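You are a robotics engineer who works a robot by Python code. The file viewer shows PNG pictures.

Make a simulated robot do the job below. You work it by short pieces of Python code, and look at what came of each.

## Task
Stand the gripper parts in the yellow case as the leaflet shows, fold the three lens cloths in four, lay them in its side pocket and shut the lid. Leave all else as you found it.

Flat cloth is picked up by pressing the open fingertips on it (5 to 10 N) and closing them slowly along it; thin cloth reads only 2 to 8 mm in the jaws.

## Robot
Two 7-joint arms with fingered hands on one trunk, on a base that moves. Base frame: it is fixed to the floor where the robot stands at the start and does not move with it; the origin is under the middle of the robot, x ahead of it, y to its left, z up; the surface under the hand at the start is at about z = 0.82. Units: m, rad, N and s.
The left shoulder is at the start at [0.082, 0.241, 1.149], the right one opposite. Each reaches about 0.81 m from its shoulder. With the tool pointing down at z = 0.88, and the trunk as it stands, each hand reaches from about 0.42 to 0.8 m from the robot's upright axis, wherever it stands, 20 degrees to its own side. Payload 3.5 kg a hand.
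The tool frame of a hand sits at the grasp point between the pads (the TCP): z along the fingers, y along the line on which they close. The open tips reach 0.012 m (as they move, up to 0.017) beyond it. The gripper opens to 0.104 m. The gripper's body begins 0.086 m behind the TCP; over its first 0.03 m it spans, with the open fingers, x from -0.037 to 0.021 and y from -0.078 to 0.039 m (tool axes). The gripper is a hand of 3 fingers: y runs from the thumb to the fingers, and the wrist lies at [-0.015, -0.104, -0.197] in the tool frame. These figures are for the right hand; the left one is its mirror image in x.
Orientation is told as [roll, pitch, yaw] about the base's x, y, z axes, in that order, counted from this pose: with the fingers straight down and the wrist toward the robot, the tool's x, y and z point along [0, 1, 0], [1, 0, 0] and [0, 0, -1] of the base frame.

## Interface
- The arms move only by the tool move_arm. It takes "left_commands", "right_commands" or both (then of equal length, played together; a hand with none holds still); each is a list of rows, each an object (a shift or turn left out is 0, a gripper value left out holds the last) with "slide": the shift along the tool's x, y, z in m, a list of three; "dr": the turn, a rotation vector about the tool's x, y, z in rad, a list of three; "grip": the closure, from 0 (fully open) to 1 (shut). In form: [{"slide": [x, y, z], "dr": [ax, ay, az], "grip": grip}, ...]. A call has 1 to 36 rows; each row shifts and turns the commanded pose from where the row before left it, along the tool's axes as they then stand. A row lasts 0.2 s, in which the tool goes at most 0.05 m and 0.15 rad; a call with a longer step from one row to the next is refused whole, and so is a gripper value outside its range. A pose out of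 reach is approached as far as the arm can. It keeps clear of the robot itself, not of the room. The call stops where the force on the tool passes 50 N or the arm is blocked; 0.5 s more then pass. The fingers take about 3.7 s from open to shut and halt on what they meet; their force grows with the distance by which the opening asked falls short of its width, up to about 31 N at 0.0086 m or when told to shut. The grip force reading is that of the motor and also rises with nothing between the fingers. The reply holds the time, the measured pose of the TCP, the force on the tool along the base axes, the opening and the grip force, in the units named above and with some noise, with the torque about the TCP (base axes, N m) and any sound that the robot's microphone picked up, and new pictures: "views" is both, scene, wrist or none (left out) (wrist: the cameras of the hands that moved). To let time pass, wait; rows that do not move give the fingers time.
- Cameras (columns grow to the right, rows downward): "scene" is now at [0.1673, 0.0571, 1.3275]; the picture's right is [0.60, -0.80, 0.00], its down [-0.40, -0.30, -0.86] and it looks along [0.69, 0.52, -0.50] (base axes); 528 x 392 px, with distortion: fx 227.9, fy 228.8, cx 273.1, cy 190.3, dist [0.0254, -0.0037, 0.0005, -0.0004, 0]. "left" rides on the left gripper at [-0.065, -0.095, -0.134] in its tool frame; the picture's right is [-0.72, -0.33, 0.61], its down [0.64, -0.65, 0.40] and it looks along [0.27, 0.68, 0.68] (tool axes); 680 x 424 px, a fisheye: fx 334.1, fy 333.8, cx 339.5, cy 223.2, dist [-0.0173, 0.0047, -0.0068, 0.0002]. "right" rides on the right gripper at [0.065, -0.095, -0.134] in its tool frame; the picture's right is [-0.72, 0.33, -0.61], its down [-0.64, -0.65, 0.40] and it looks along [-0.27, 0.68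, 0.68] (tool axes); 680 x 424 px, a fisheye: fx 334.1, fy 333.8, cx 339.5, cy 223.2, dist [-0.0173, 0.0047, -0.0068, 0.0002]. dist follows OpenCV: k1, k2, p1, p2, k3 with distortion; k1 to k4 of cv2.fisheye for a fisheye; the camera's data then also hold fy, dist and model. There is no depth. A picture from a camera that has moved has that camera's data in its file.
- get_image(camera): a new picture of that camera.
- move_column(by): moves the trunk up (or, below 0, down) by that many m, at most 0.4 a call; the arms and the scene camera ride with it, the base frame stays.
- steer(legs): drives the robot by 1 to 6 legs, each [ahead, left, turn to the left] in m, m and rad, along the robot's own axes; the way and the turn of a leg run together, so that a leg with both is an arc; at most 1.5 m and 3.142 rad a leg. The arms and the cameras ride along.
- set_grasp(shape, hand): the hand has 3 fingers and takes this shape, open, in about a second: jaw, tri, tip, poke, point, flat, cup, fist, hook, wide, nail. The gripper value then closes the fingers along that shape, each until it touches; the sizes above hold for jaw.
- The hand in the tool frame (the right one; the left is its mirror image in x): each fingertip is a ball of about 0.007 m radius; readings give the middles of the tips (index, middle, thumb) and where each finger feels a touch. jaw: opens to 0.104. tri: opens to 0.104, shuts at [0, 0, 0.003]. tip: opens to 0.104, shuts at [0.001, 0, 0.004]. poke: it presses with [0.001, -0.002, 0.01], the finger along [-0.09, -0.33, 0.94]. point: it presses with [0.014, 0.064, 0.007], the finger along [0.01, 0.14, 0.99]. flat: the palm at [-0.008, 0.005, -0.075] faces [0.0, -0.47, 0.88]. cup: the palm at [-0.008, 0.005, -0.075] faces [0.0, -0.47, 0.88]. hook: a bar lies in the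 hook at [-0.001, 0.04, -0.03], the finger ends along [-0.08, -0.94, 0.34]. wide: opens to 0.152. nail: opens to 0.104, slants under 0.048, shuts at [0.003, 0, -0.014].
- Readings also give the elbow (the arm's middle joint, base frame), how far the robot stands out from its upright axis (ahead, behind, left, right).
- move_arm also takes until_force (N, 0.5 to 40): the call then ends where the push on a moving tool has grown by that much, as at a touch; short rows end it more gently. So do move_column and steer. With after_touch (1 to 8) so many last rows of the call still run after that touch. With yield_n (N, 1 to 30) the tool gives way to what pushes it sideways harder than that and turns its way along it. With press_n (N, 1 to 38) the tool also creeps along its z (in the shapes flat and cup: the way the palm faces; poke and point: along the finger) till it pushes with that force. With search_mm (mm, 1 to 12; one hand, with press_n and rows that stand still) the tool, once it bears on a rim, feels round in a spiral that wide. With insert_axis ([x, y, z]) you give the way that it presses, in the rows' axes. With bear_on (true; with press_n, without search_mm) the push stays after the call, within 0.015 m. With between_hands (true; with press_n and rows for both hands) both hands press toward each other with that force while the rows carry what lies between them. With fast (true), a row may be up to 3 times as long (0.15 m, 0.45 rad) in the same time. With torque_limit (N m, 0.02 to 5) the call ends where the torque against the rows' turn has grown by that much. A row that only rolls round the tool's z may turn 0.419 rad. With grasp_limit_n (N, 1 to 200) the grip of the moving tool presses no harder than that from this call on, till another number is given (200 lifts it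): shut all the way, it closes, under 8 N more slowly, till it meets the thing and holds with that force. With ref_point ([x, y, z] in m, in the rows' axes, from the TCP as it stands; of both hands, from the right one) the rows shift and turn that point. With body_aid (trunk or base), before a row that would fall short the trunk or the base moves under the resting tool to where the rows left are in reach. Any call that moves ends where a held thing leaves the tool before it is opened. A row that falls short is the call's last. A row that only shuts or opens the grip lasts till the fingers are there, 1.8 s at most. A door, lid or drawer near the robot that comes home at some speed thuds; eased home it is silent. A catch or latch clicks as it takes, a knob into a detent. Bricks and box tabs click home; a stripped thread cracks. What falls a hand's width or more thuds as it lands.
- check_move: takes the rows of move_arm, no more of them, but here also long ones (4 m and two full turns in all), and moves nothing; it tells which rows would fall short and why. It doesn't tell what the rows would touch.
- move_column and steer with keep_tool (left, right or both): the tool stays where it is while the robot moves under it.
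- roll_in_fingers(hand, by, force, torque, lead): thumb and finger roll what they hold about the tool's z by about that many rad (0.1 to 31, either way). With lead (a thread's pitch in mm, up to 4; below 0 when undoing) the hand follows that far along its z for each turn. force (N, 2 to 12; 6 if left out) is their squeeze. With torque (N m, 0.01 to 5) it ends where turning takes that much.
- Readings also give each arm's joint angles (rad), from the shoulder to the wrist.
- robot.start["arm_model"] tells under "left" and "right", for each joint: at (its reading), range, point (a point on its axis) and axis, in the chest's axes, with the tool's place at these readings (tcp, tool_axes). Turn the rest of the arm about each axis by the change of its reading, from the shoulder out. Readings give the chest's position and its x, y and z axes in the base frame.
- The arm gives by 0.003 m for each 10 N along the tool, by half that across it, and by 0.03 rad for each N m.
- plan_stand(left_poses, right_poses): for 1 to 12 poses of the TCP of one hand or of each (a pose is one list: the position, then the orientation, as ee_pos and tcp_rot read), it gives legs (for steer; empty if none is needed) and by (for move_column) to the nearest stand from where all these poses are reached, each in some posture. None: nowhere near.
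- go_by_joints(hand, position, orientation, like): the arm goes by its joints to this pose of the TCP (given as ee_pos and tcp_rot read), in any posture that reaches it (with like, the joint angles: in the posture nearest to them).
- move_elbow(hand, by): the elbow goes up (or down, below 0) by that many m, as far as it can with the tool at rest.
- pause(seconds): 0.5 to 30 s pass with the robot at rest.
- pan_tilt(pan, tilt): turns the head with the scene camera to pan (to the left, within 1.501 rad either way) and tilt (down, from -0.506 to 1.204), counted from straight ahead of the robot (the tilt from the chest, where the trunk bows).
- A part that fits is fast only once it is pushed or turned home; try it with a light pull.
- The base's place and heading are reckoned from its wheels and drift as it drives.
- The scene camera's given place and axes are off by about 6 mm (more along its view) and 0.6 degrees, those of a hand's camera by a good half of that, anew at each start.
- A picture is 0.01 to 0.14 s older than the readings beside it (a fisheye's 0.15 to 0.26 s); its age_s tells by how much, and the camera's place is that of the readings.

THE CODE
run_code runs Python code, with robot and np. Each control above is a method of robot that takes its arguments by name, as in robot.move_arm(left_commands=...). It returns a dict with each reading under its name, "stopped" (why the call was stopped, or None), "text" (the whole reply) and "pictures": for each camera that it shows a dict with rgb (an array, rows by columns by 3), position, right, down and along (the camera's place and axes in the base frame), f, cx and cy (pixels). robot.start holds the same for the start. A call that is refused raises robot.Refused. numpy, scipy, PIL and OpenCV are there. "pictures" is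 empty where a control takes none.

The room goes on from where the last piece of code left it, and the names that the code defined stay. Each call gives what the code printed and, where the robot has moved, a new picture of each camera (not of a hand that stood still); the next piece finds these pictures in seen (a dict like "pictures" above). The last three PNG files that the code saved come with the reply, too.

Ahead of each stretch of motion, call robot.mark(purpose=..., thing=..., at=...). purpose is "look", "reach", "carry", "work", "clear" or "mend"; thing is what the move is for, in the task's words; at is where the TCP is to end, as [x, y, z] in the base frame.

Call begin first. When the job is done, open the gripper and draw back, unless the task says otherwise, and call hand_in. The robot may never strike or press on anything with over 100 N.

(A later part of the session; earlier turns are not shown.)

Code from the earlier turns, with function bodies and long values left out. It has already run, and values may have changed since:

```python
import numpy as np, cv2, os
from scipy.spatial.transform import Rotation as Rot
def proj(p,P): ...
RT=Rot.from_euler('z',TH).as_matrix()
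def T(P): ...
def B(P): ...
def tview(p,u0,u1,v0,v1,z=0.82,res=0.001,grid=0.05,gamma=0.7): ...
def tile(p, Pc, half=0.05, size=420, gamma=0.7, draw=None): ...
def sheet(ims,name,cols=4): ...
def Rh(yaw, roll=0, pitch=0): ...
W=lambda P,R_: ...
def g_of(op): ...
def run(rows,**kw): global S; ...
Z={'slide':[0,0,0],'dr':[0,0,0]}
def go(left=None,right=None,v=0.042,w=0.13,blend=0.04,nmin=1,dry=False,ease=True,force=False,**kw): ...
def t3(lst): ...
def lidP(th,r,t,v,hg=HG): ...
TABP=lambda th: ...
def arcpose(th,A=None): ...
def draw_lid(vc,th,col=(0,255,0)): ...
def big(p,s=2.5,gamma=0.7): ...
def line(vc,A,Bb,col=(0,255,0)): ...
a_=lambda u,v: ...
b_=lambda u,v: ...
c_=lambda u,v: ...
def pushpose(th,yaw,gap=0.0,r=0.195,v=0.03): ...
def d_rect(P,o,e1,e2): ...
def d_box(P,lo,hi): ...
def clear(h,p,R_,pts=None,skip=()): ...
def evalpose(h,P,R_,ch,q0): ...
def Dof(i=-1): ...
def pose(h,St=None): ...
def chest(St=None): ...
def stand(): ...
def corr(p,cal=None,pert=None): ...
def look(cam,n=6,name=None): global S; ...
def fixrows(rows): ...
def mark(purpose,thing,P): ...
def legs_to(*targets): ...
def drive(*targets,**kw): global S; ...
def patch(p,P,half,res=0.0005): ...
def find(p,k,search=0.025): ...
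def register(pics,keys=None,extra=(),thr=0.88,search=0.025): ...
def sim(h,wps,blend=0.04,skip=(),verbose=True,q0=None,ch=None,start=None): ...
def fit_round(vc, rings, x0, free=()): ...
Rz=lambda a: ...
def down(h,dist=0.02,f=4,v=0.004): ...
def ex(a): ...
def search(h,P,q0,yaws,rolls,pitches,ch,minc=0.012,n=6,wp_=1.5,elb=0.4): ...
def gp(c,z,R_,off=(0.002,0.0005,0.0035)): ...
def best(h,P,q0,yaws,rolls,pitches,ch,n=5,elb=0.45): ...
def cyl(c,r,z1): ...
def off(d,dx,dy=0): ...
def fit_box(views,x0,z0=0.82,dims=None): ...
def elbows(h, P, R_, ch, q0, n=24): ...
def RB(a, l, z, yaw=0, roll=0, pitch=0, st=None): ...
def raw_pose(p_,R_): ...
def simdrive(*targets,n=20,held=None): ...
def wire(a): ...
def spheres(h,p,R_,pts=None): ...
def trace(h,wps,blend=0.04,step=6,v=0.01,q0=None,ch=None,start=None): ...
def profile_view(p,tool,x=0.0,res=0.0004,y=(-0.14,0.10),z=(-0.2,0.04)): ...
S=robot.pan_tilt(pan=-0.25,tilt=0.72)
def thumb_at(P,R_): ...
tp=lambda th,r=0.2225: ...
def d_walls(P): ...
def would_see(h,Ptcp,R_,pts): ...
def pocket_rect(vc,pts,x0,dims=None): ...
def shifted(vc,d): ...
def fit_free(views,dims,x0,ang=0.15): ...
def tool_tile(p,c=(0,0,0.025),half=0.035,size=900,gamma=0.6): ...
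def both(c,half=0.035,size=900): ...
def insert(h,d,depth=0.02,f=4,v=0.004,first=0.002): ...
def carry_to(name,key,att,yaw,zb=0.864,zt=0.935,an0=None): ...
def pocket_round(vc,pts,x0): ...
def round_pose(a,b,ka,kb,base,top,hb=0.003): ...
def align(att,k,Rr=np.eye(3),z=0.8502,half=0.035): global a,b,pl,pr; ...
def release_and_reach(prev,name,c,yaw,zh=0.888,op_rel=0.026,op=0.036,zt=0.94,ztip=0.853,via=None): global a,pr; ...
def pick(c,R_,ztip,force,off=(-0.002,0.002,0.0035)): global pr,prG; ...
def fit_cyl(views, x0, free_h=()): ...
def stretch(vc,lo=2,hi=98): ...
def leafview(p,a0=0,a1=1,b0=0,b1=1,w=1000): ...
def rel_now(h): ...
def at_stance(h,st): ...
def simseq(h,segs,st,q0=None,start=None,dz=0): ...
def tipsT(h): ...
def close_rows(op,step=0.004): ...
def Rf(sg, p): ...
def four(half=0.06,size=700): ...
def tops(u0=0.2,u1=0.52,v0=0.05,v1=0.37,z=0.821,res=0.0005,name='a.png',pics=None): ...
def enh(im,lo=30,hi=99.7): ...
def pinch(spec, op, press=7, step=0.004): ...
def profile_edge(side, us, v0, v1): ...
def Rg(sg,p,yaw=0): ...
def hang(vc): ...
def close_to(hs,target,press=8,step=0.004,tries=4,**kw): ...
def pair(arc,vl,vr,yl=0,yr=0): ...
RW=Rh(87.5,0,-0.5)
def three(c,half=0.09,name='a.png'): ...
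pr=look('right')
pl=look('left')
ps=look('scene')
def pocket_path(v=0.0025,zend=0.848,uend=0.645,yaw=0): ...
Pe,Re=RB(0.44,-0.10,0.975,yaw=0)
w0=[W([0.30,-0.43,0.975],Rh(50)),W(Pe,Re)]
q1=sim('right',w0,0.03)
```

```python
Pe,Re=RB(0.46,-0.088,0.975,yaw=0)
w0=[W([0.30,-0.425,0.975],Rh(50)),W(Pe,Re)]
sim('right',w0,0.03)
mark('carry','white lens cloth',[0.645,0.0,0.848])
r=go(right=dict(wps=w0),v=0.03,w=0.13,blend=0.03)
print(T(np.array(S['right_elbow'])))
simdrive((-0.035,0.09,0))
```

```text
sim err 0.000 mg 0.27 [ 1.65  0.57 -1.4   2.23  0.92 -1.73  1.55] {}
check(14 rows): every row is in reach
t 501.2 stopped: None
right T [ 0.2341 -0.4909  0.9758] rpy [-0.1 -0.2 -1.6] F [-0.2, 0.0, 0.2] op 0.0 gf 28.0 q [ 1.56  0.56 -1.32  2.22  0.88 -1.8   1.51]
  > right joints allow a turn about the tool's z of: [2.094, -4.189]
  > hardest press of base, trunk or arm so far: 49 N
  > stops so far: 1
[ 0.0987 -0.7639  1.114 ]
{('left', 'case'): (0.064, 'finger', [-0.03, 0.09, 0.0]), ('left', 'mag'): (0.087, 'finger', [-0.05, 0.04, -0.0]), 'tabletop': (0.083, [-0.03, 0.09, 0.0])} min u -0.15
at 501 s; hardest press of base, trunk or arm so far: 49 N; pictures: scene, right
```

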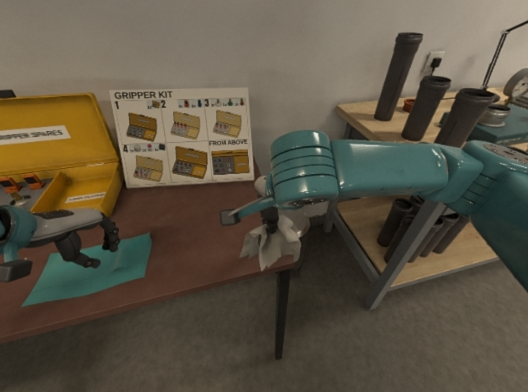

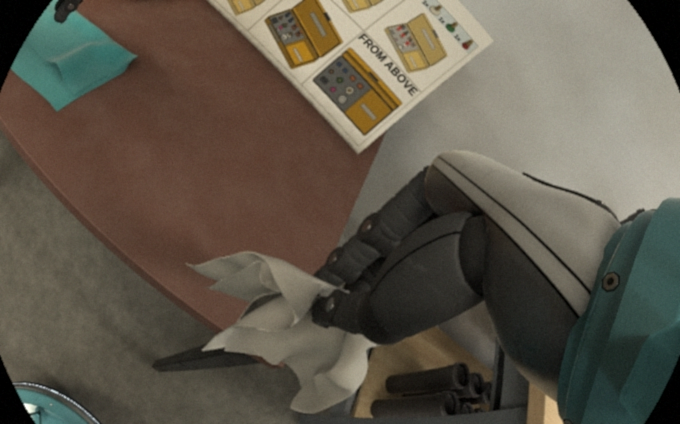

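```python
drive((-0.035,0.09,0))
pr=look('right'); pl=look('left'); ps=look('scene')
def rimview(p,res=0.0005):
    im=tview(p,0.46,0.76,-0.13,0.38,0.876,res,0.05).copy()
    px=lambda u,v:(int((0.38-v)/res),int((0.76-u)/res))
    cv2.rectangle(im,px(0.7225,0.341),px(0.510,-0.085),(255,0,0),1); return im
sheet([rimview(p) for p in(ps,pl,pr)],'a.png',1)
```

```text
legs [[0.184 0.485 0.022]]
t 508.2 stopped: None
left T [0.4604 0.3163 0.9295] rpy [ -0.1  -0.2 -29.1] F [-0.1, 0.6, 0.2] op 0.0208 gf 0.0 q [ 1.77  1.14 -1.71  2.08  1.2  -0.89  0.56]
right T [ 0.4186 -0.0051  0.9755] rpy [-0.2 -0.1 -0.7] F [-0.3, -0.2, 0.5] op 0.0 gf 27.7 q [ 1.56  0.56 -1.32  2.22  0.88 -1.8   1.51]
  > hardest press of base, trunk or arm so far: 49 N
  > stops so far: 1
stand [-0.043  0.084  0.136] [0.56, 0.24, 0.57, 0.44]
at 510 s; hardest press of base, trunk or arm so far: 49 N; pictures: scene, right, left, a.png
```

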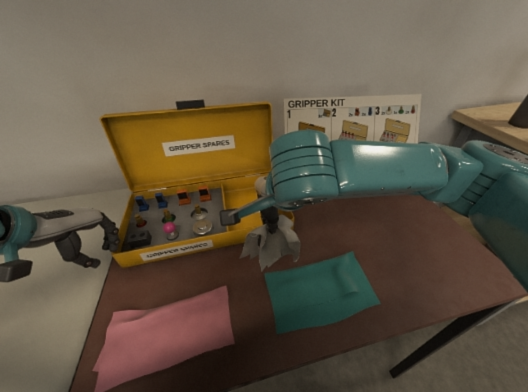

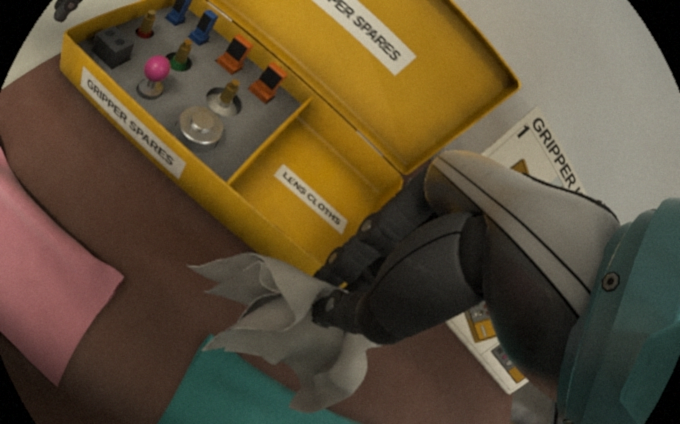

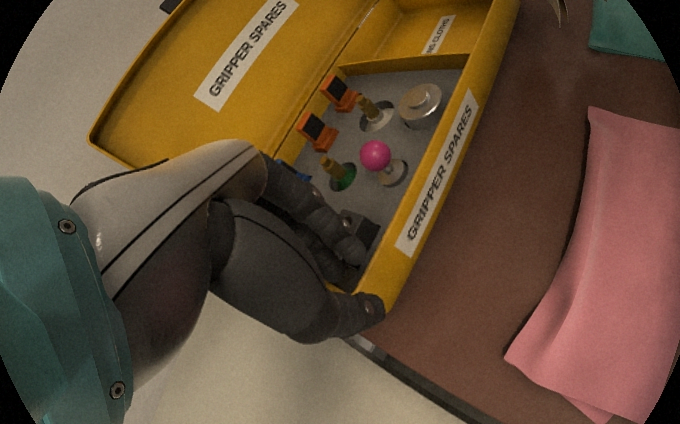

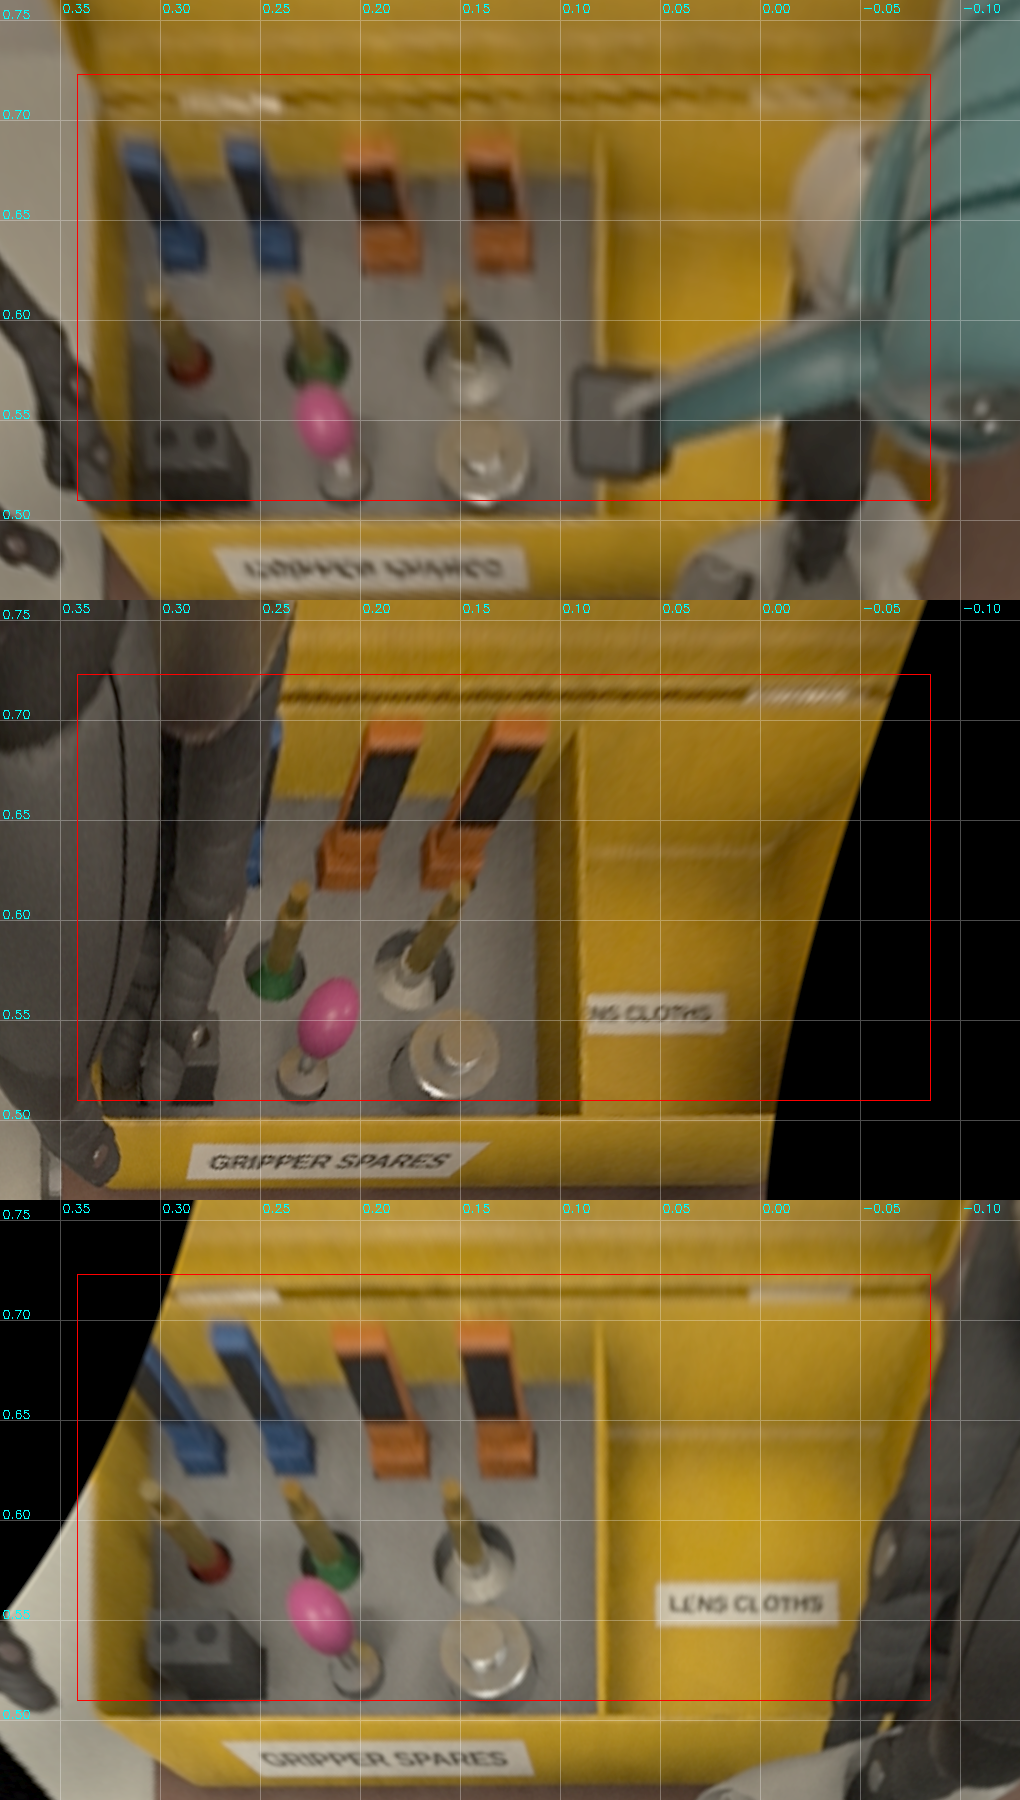

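```python
ex=[]
for Pa in([0.4995,0.335,0.876],[0.4995,0.0,0.876],[0.712,0.1,0.876]):
    Pa=np.array(Pa); ex.append((pr,Pa+[0.0105,0.006,0],proj(pr,B(Pa))))
register([],extra=ex)
ps=corr(ps);pr=corr(pr);pl=corr(pl)
print(T(pose('right')[0]))
for nm,a,b in(('finger half open corner',(187,263),(241,256)),('thumb half open corner',(201,349),(262,271)),('thumb half spine corner',(291,408),(296,264))):
    print(nm,t3([(pr,a),(ps,b)]))
sheet([tile(ps,B([0.43,0.0,0.92]),0.1,800),tile(pr,B([0.43,0.0,0.92]),0.1,800)],'a.png',2)
```

```text
FR [ 0.0316  0.0069 -0.0047] res [-0.  0.  0. -0. -0. -0.] stand [-0.0326  0.0904  0.1358]
[0.429  0.001  0.9757]
finger half open corner (array([0.4259, 0.0662, 0.8898]), [0.0032, 0.0032])
thumb half open corner (array([0.3829, 0.0272, 0.8858]), [0.0011, 0.0011])
thumb half spine corner (array([ 0.3767, -0.0447,  0.8965]), [0.0012, 0.0012])
at 510 s; hardest press of base, trunk or arm so far: 49 N; pictures: a.png
```

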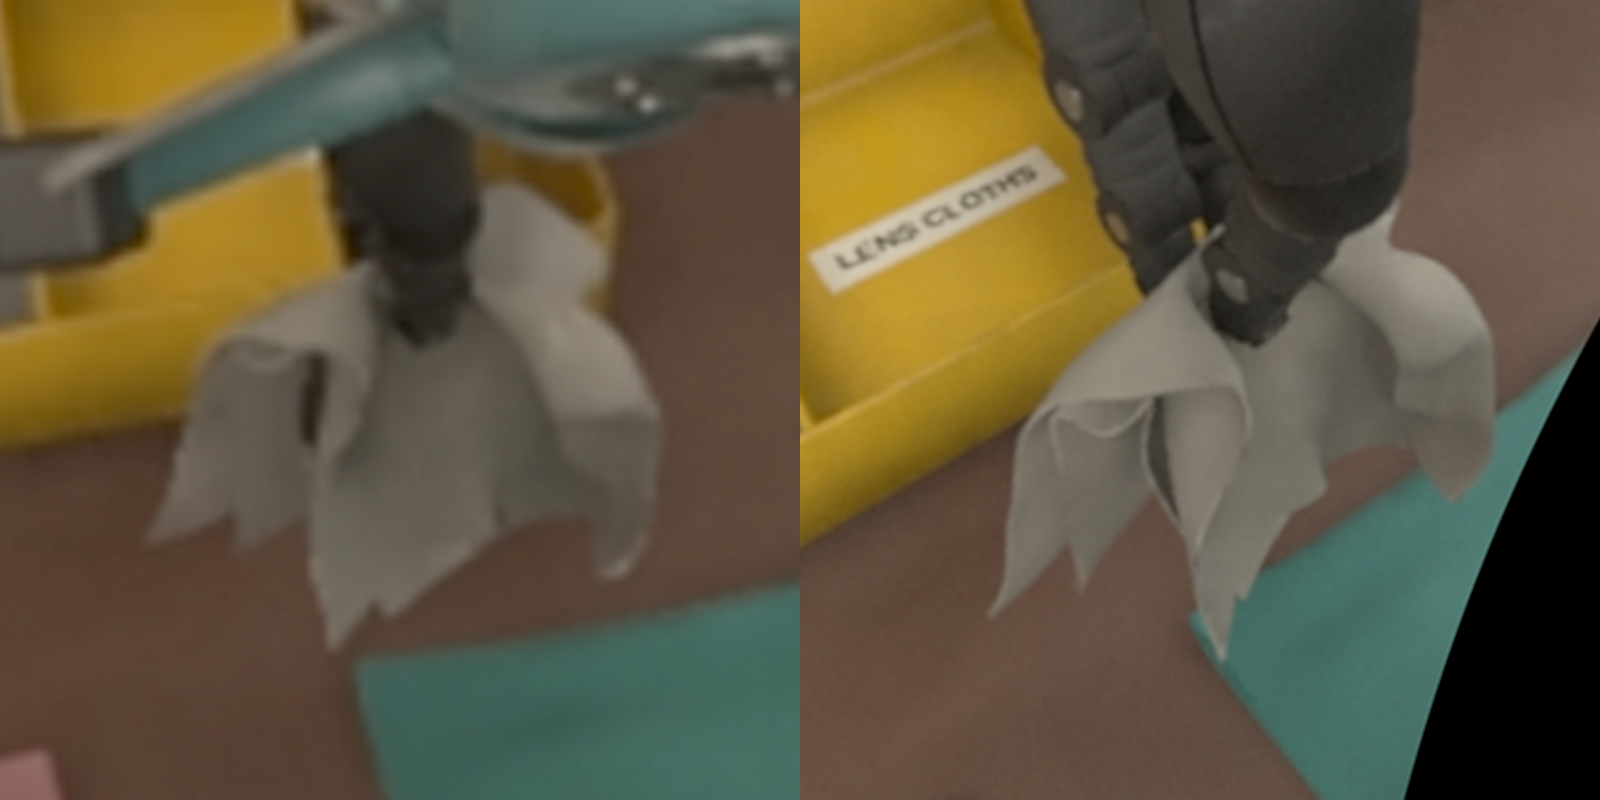

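```python
Rp=lambda p,yaw=0:(RT@Rot.from_euler('y',np.radians(p)).as_matrix()@RT.T)@Rh(yaw,0,0)
def pocket_path(v=-0.001,zend=0.848,uend=0.645,yaw=0):
    return [W([0.47,v,0.935],Rp(6,yaw)),W([0.535,v,0.912],Rp(11,yaw)),W([0.58,v,0.888],Rp(12,yaw)),W([0.618,v,zend+0.012],Rp(11,yaw)),W([uend,v,zend],Rp(9,yaw))]
wr=pocket_path(); sim('right',wr,0.02)
mark('carry','white lens cloth',[0.645,-0.001,0.848])
r=go(right=dict(wps=wr),v=0.018,w=0.1,blend=0.02)
pr=look('right'); pl=look('left'); ps=look('scene')
def pocketview(z=0.83):
    sheet([tview(p,0.49,0.74,-0.11,0.12,z,0.00035) for p in(ps,pl,pr)],'b.png',3); three([0.6,0.0,0.835],0.11)
pocketview(); print(T(np.array(S['right_elbow'])))
```

```text
sim err 0.000 mg 0.27 [ 1.5   0.17 -1.42  0.87  0.98 -1.14  0.78] {'case': (0.024, 'finger', [0.65, -0.0, 0.85]), 'table': (0.031, 'finger', [0.65, -0.0, 0.85]), 'lid': (0.029, 'finger', [0.65, -0.0, 0.85])}
check(16 rows): every row is in reach
t 513.6 stopped: None
right T [ 0.6446 -0.0008  0.8488] rpy [ 0.   8.9 -0.1] F [-0.9, -0.2, 0.2] op 0.0 gf 28.1 q [ 1.47  0.17 -1.35  0.88  0.92 -1.16  0.77]
  > right joints allow a turn about the tool's z of: [0.524, -0.698]
  > hardest press of base, trunk or arm so far: 49 N
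  > stops so far: 1
[ 0.3103 -0.1651  1.079 ]
at 515 s; hardest press of base, trunk or arm so far: 49 N; pictures: scene, right, b.png, a.png
```

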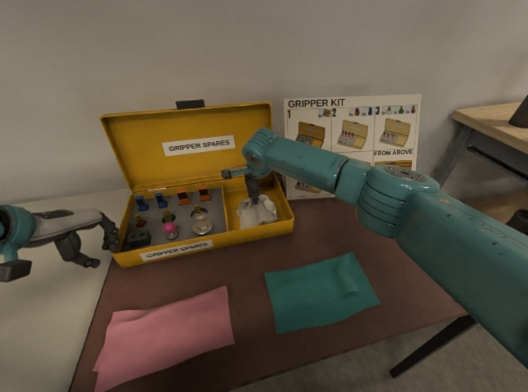

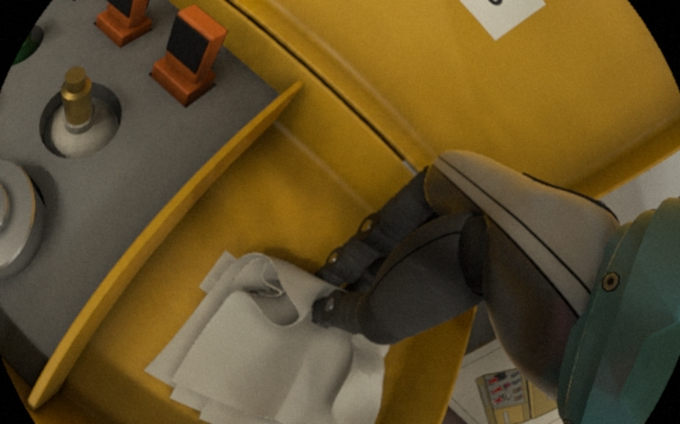

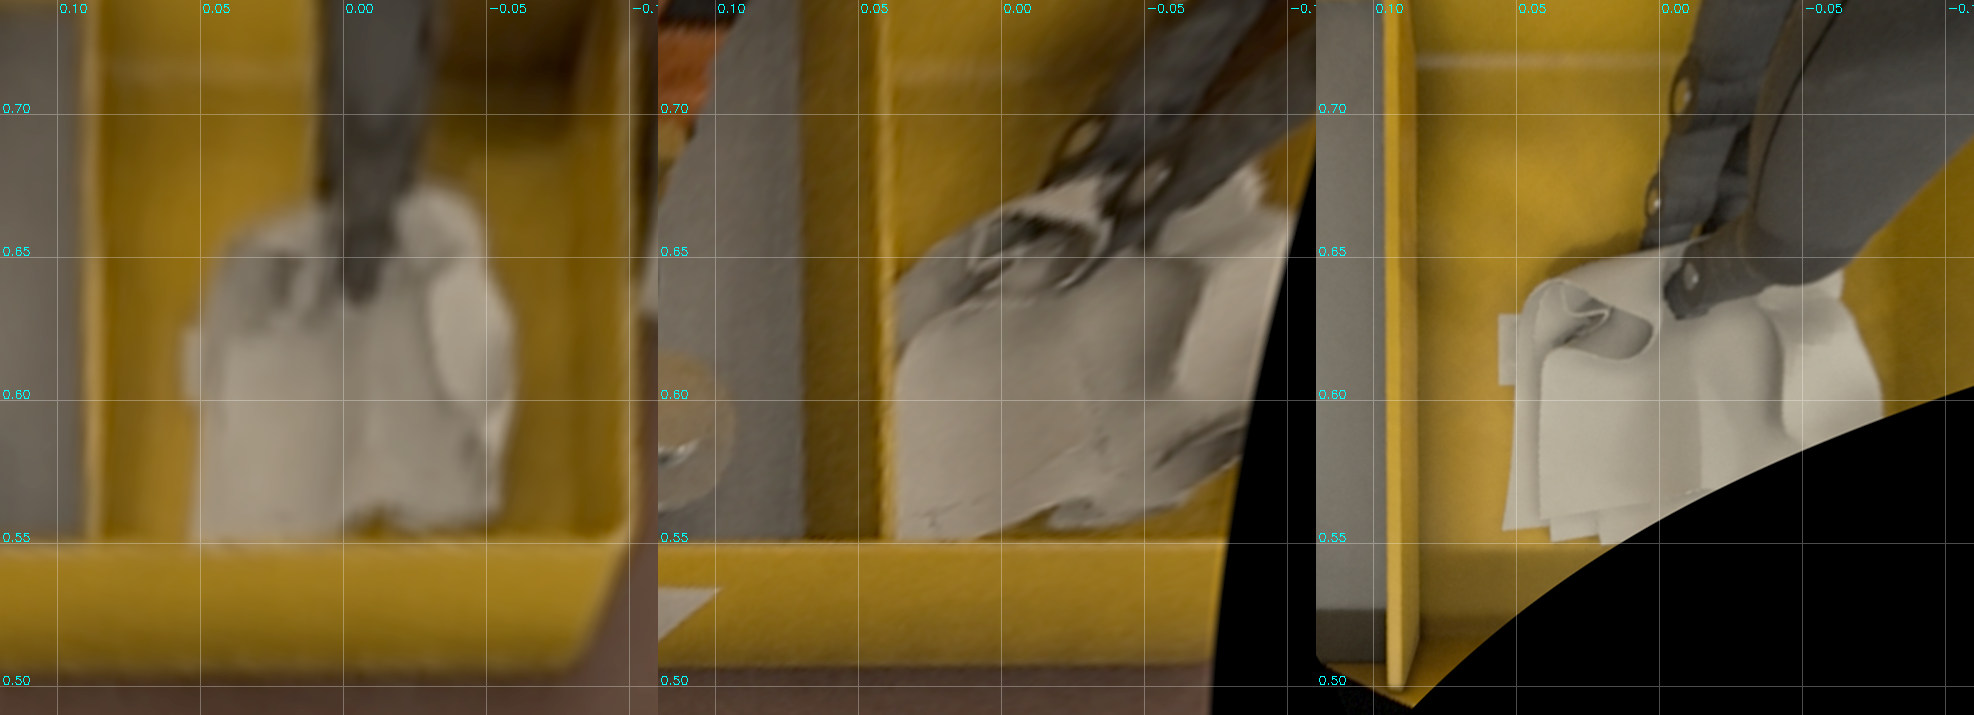

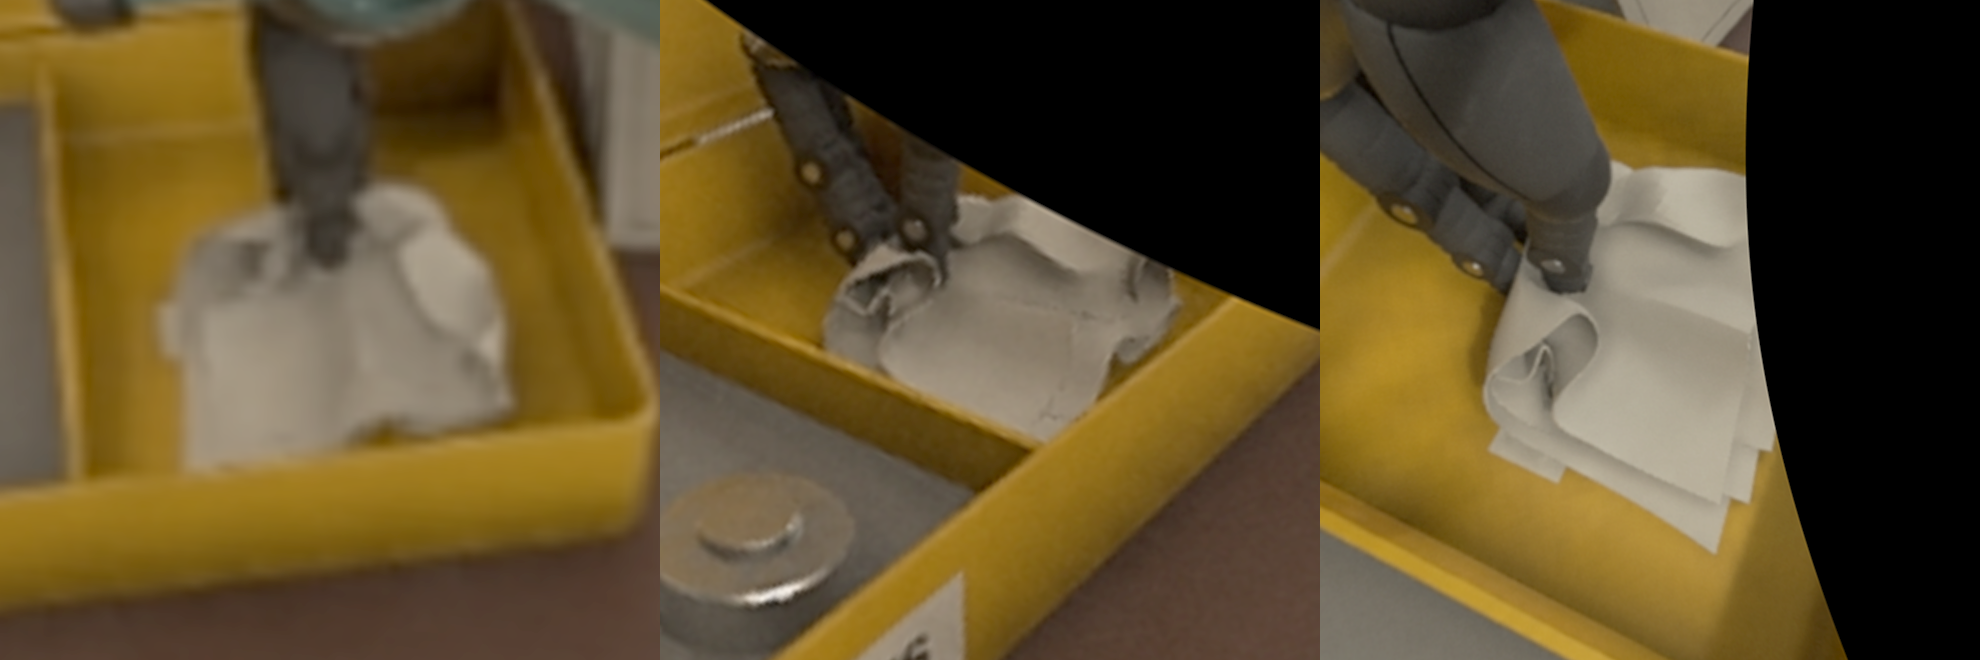

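```python
mark('mend','white lens cloth',[0.465,-0.001,0.93])
wr=[W([0.63,-0.001,0.90],Rp(6)),W([0.585,-0.001,0.985],Rp(4)),W([0.47,-0.001,0.985],Rp(4)),W([0.45,-0.001,0.94],Rp(6))]
sim('right',wr,0.03)
r=go(right=dict(wps=wr),v=0.028,w=0.1,blend=0.03)
pr=look('right'); ps=look('scene'); pl=look('left')
three([0.45,0.0,0.89],0.1)
```

```text
sim err 0.000 mg 0.31 [ 1.54  0.56 -1.37  2.07  0.92 -1.66  1.41] {'case': (0.034, 'finger', [0.64, -0.0, 0.86]), 'table': (0.042, 'finger', [0.64, -0.0, 0.86]), 'lid': (0.035, 'finger', [0.64, -0.0, 0.86])}
check(13 rows): every row is in reach
t 517.7 stopped: None
right T [ 0.4501 -0.0008  0.9398] rpy [0.2 6.2 0.4] F [0.3, 0.2, 0.6] op 0.0 gf 28.1 q [ 1.51  0.56 -1.35  2.07  0.91 -1.67  1.39]
  > right joints allow a turn about the tool's z of: [2.269, -3.84]
  > hardest press of base, trunk or arm so far: 49 N
  > stops so far: 1
at 521 s; hardest press of base, trunk or arm so far: 49 N; pictures: scene, right, a.png
```

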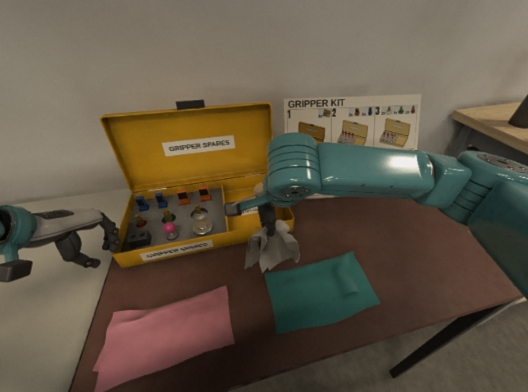

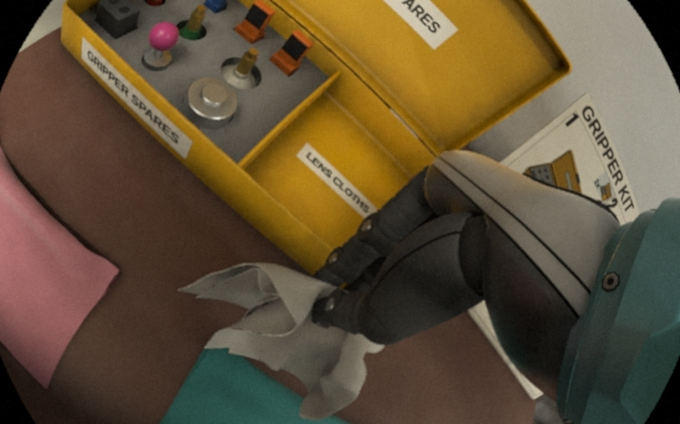

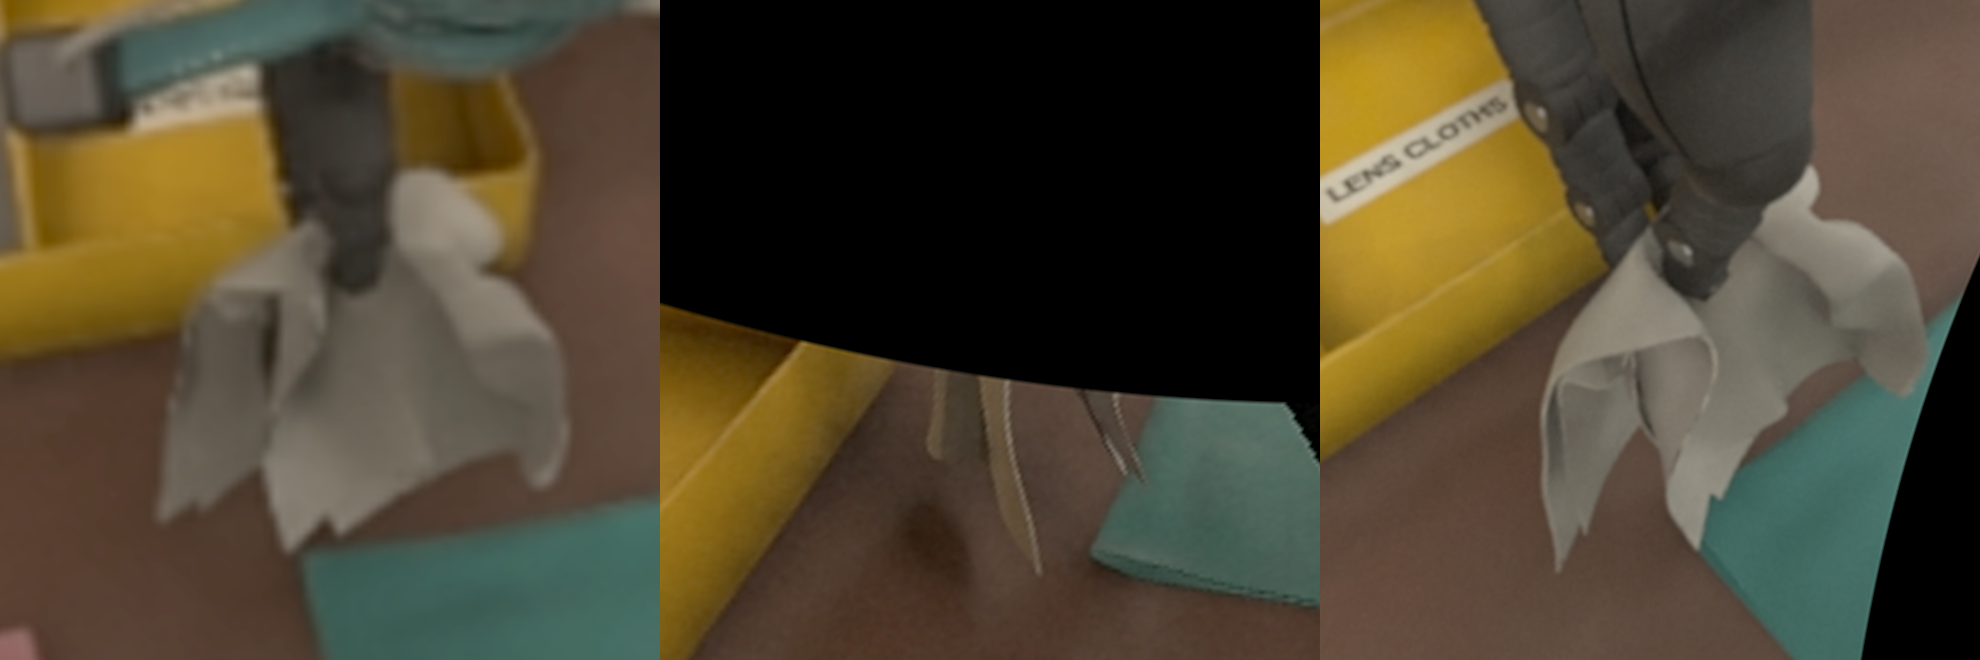

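```python
def pocket_path(v=-0.001,zend=0.846,uend=0.648,yaw=0,z0=0.922):
    return [W([0.475,v,z0],Rp(9,yaw)),W([0.53,v,0.905],Rp(14,yaw)),W([0.556,v,0.886],Rp(16,yaw)),W([0.574,v,zend+0.006],Rp(16,yaw)),W([0.60,v,zend],Rp(14,yaw)),W([uend,v,zend],Rp(9,yaw))]
wr=pocket_path(); sim('right',wr,0.012)
mark('carry','white lens cloth',[0.648,-0.001,0.846])
r=go(right=dict(wps=wr),v=0.014,w=0.1,blend=0.012)
pr=look('right'); pl=look('left'); ps=look('scene'); pocketview()
```

```text
sim err 0.000 mg 0.36 [ 1.48  0.15 -1.38  0.84  0.95 -1.14  0.76] {'case': (0.021, 'finger', [0.65, -0.0, 0.85]), 'table': (0.027, 'finger', [0.6, -0.0, 0.85]), 'lid': (0.026, 'finger', [0.65, -0.0, 0.85])}
check(18 rows): every row is in reach
t 526.2 stopped: None
right T [ 0.6478 -0.0014  0.8453] rpy [-0.2  9.  -0.4] F [-0.4, 0.4, 0.4] op 0.0 gf 28.0 q [ 1.47  0.15 -1.36  0.84  0.93 -1.15  0.76]
  > right joints allow a turn about the tool's z of: [0.524, -0.698]
  > hardest press of base, trunk or arm so far: 49 N
  > stops so far: 1
at 530 s; hardest press of base, trunk or arm so far: 49 N; pictures: scene, right, b.png, a.png
```

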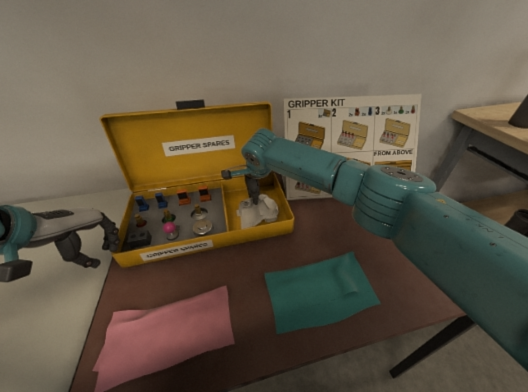

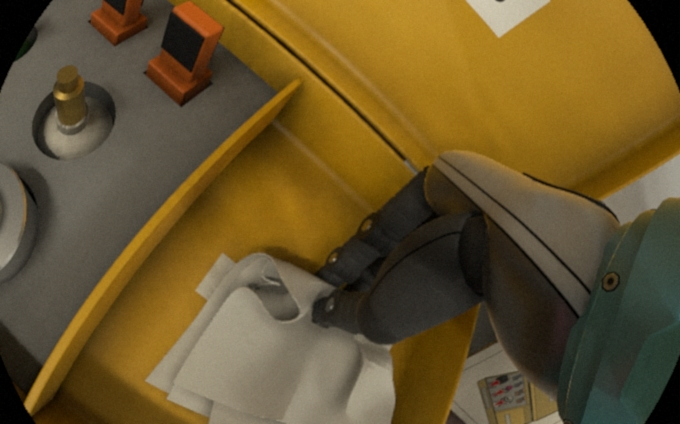

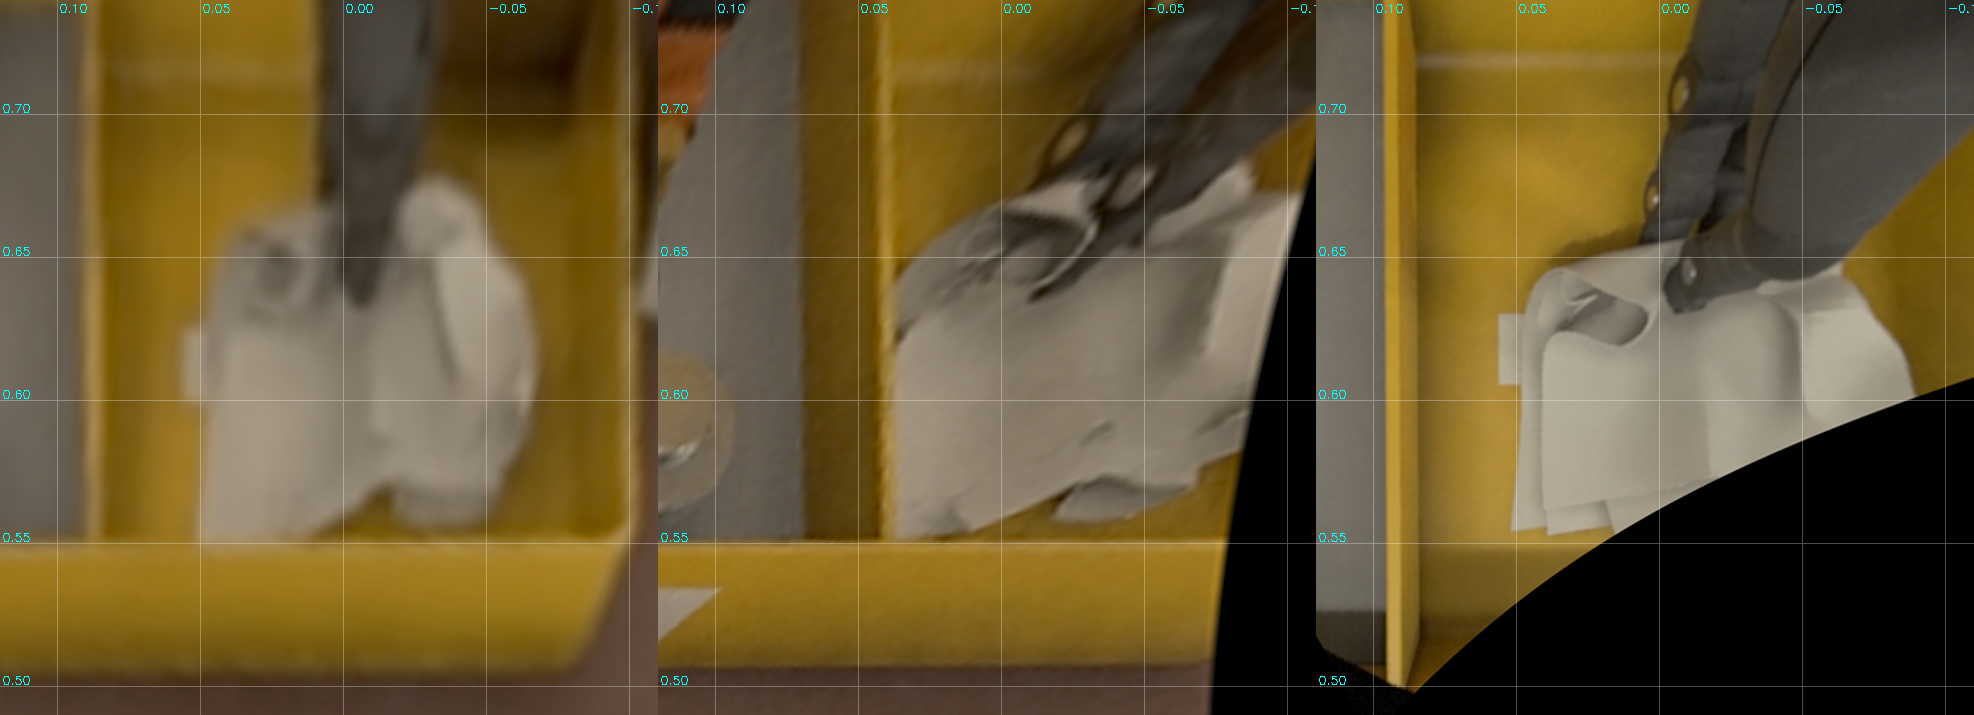

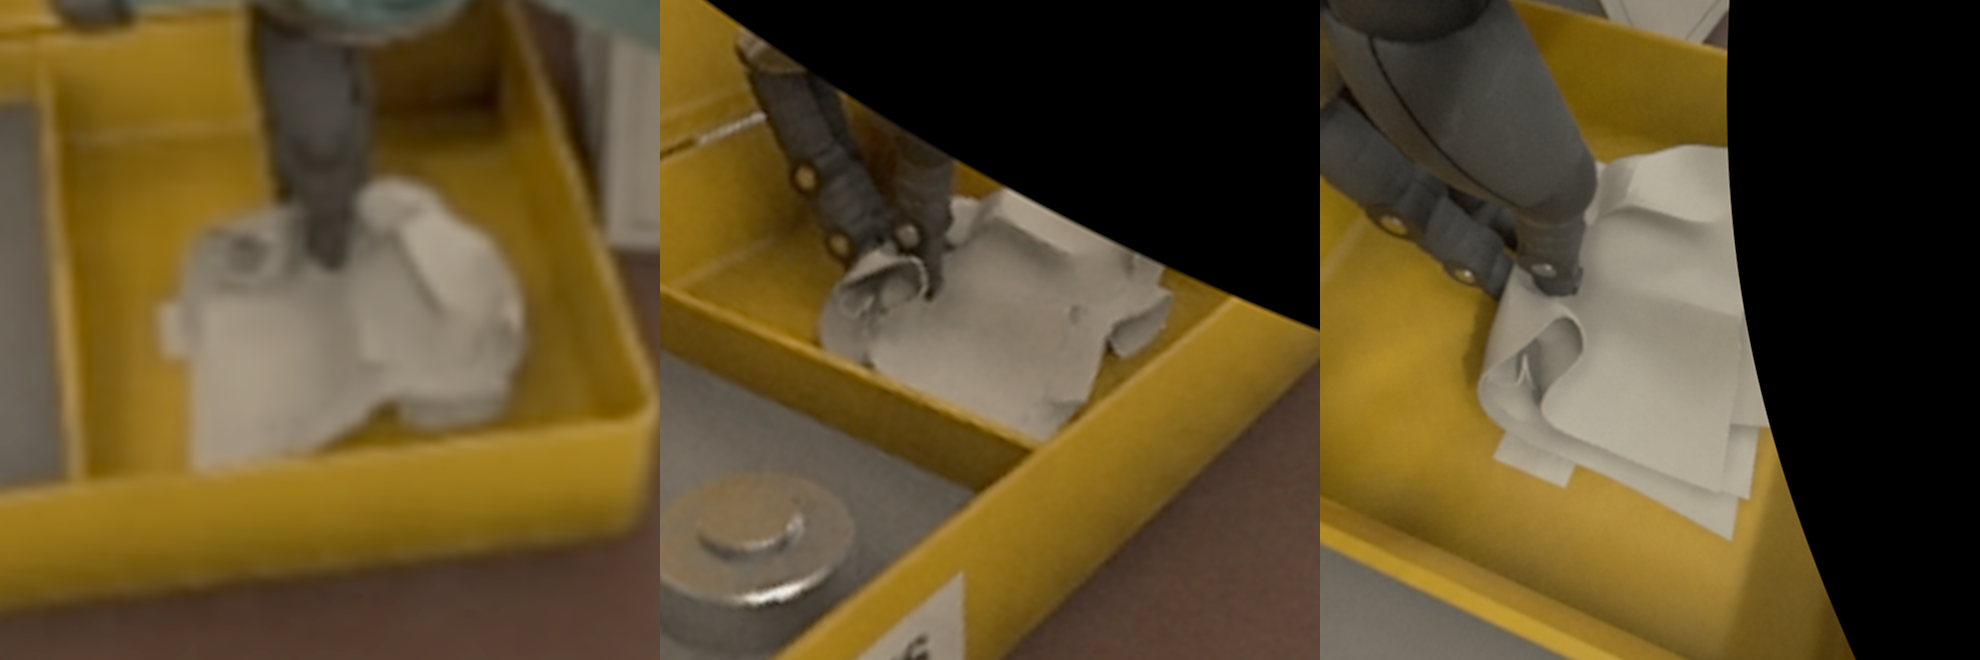

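```python
mark('clear','white lens cloth',[0.58,-0.02,0.93])
r=go(right=dict(wps=[W([0.649,-0.001,0.850],Rp(8))],grip=g_of(0.022)),nmin=4,ease=False)
r=go(right=dict(wps=[W([0.648,-0.001,0.885],Rp(5)),W([0.635,-0.005,0.925],Rp(2)),W([0.57,-0.03,0.94],Rh(15))]),v=0.025,blend=0.02)
pr=look('right'); pl=look('left'); ps=look('scene'); pocketview()
```

```text
check(4 rows): every row is in reach
t 531.5 stopped: None
right T [ 0.6491 -0.0007  0.8501] rpy [-0.   7.9 -0.3] F [-0.1, 0.2, 0.1] op 0.0231 gf 0.2 q [ 1.47  0.16 -1.36  0.88  0.91 -1.15  0.78]
  > right joints allow a turn about the tool's z of: [0.524, -0.698]
  > hardest press of base, trunk or arm so far: 49 N
  > stops so far: 1
check(7 rows): every row is in reach
t 533.3 stopped: None
right T [ 0.5697 -0.03    0.9404] rpy [ 0.1 -0.1 15. ] F [-0.3, 0.1, 0.5] op 0.0233 gf 0.1 q [ 1.52  0.6  -1.33  1.67  0.94 -1.25  0.83]
  > right joints allow a turn about the tool's z of: [2.094, -1.745]
  > hardest press of base, trunk or arm so far: 49 N
  > stops so far: 1
at 534 s; hardest press of base, trunk or arm so far: 49 N; pictures: scene, right, b.png, a.png
```

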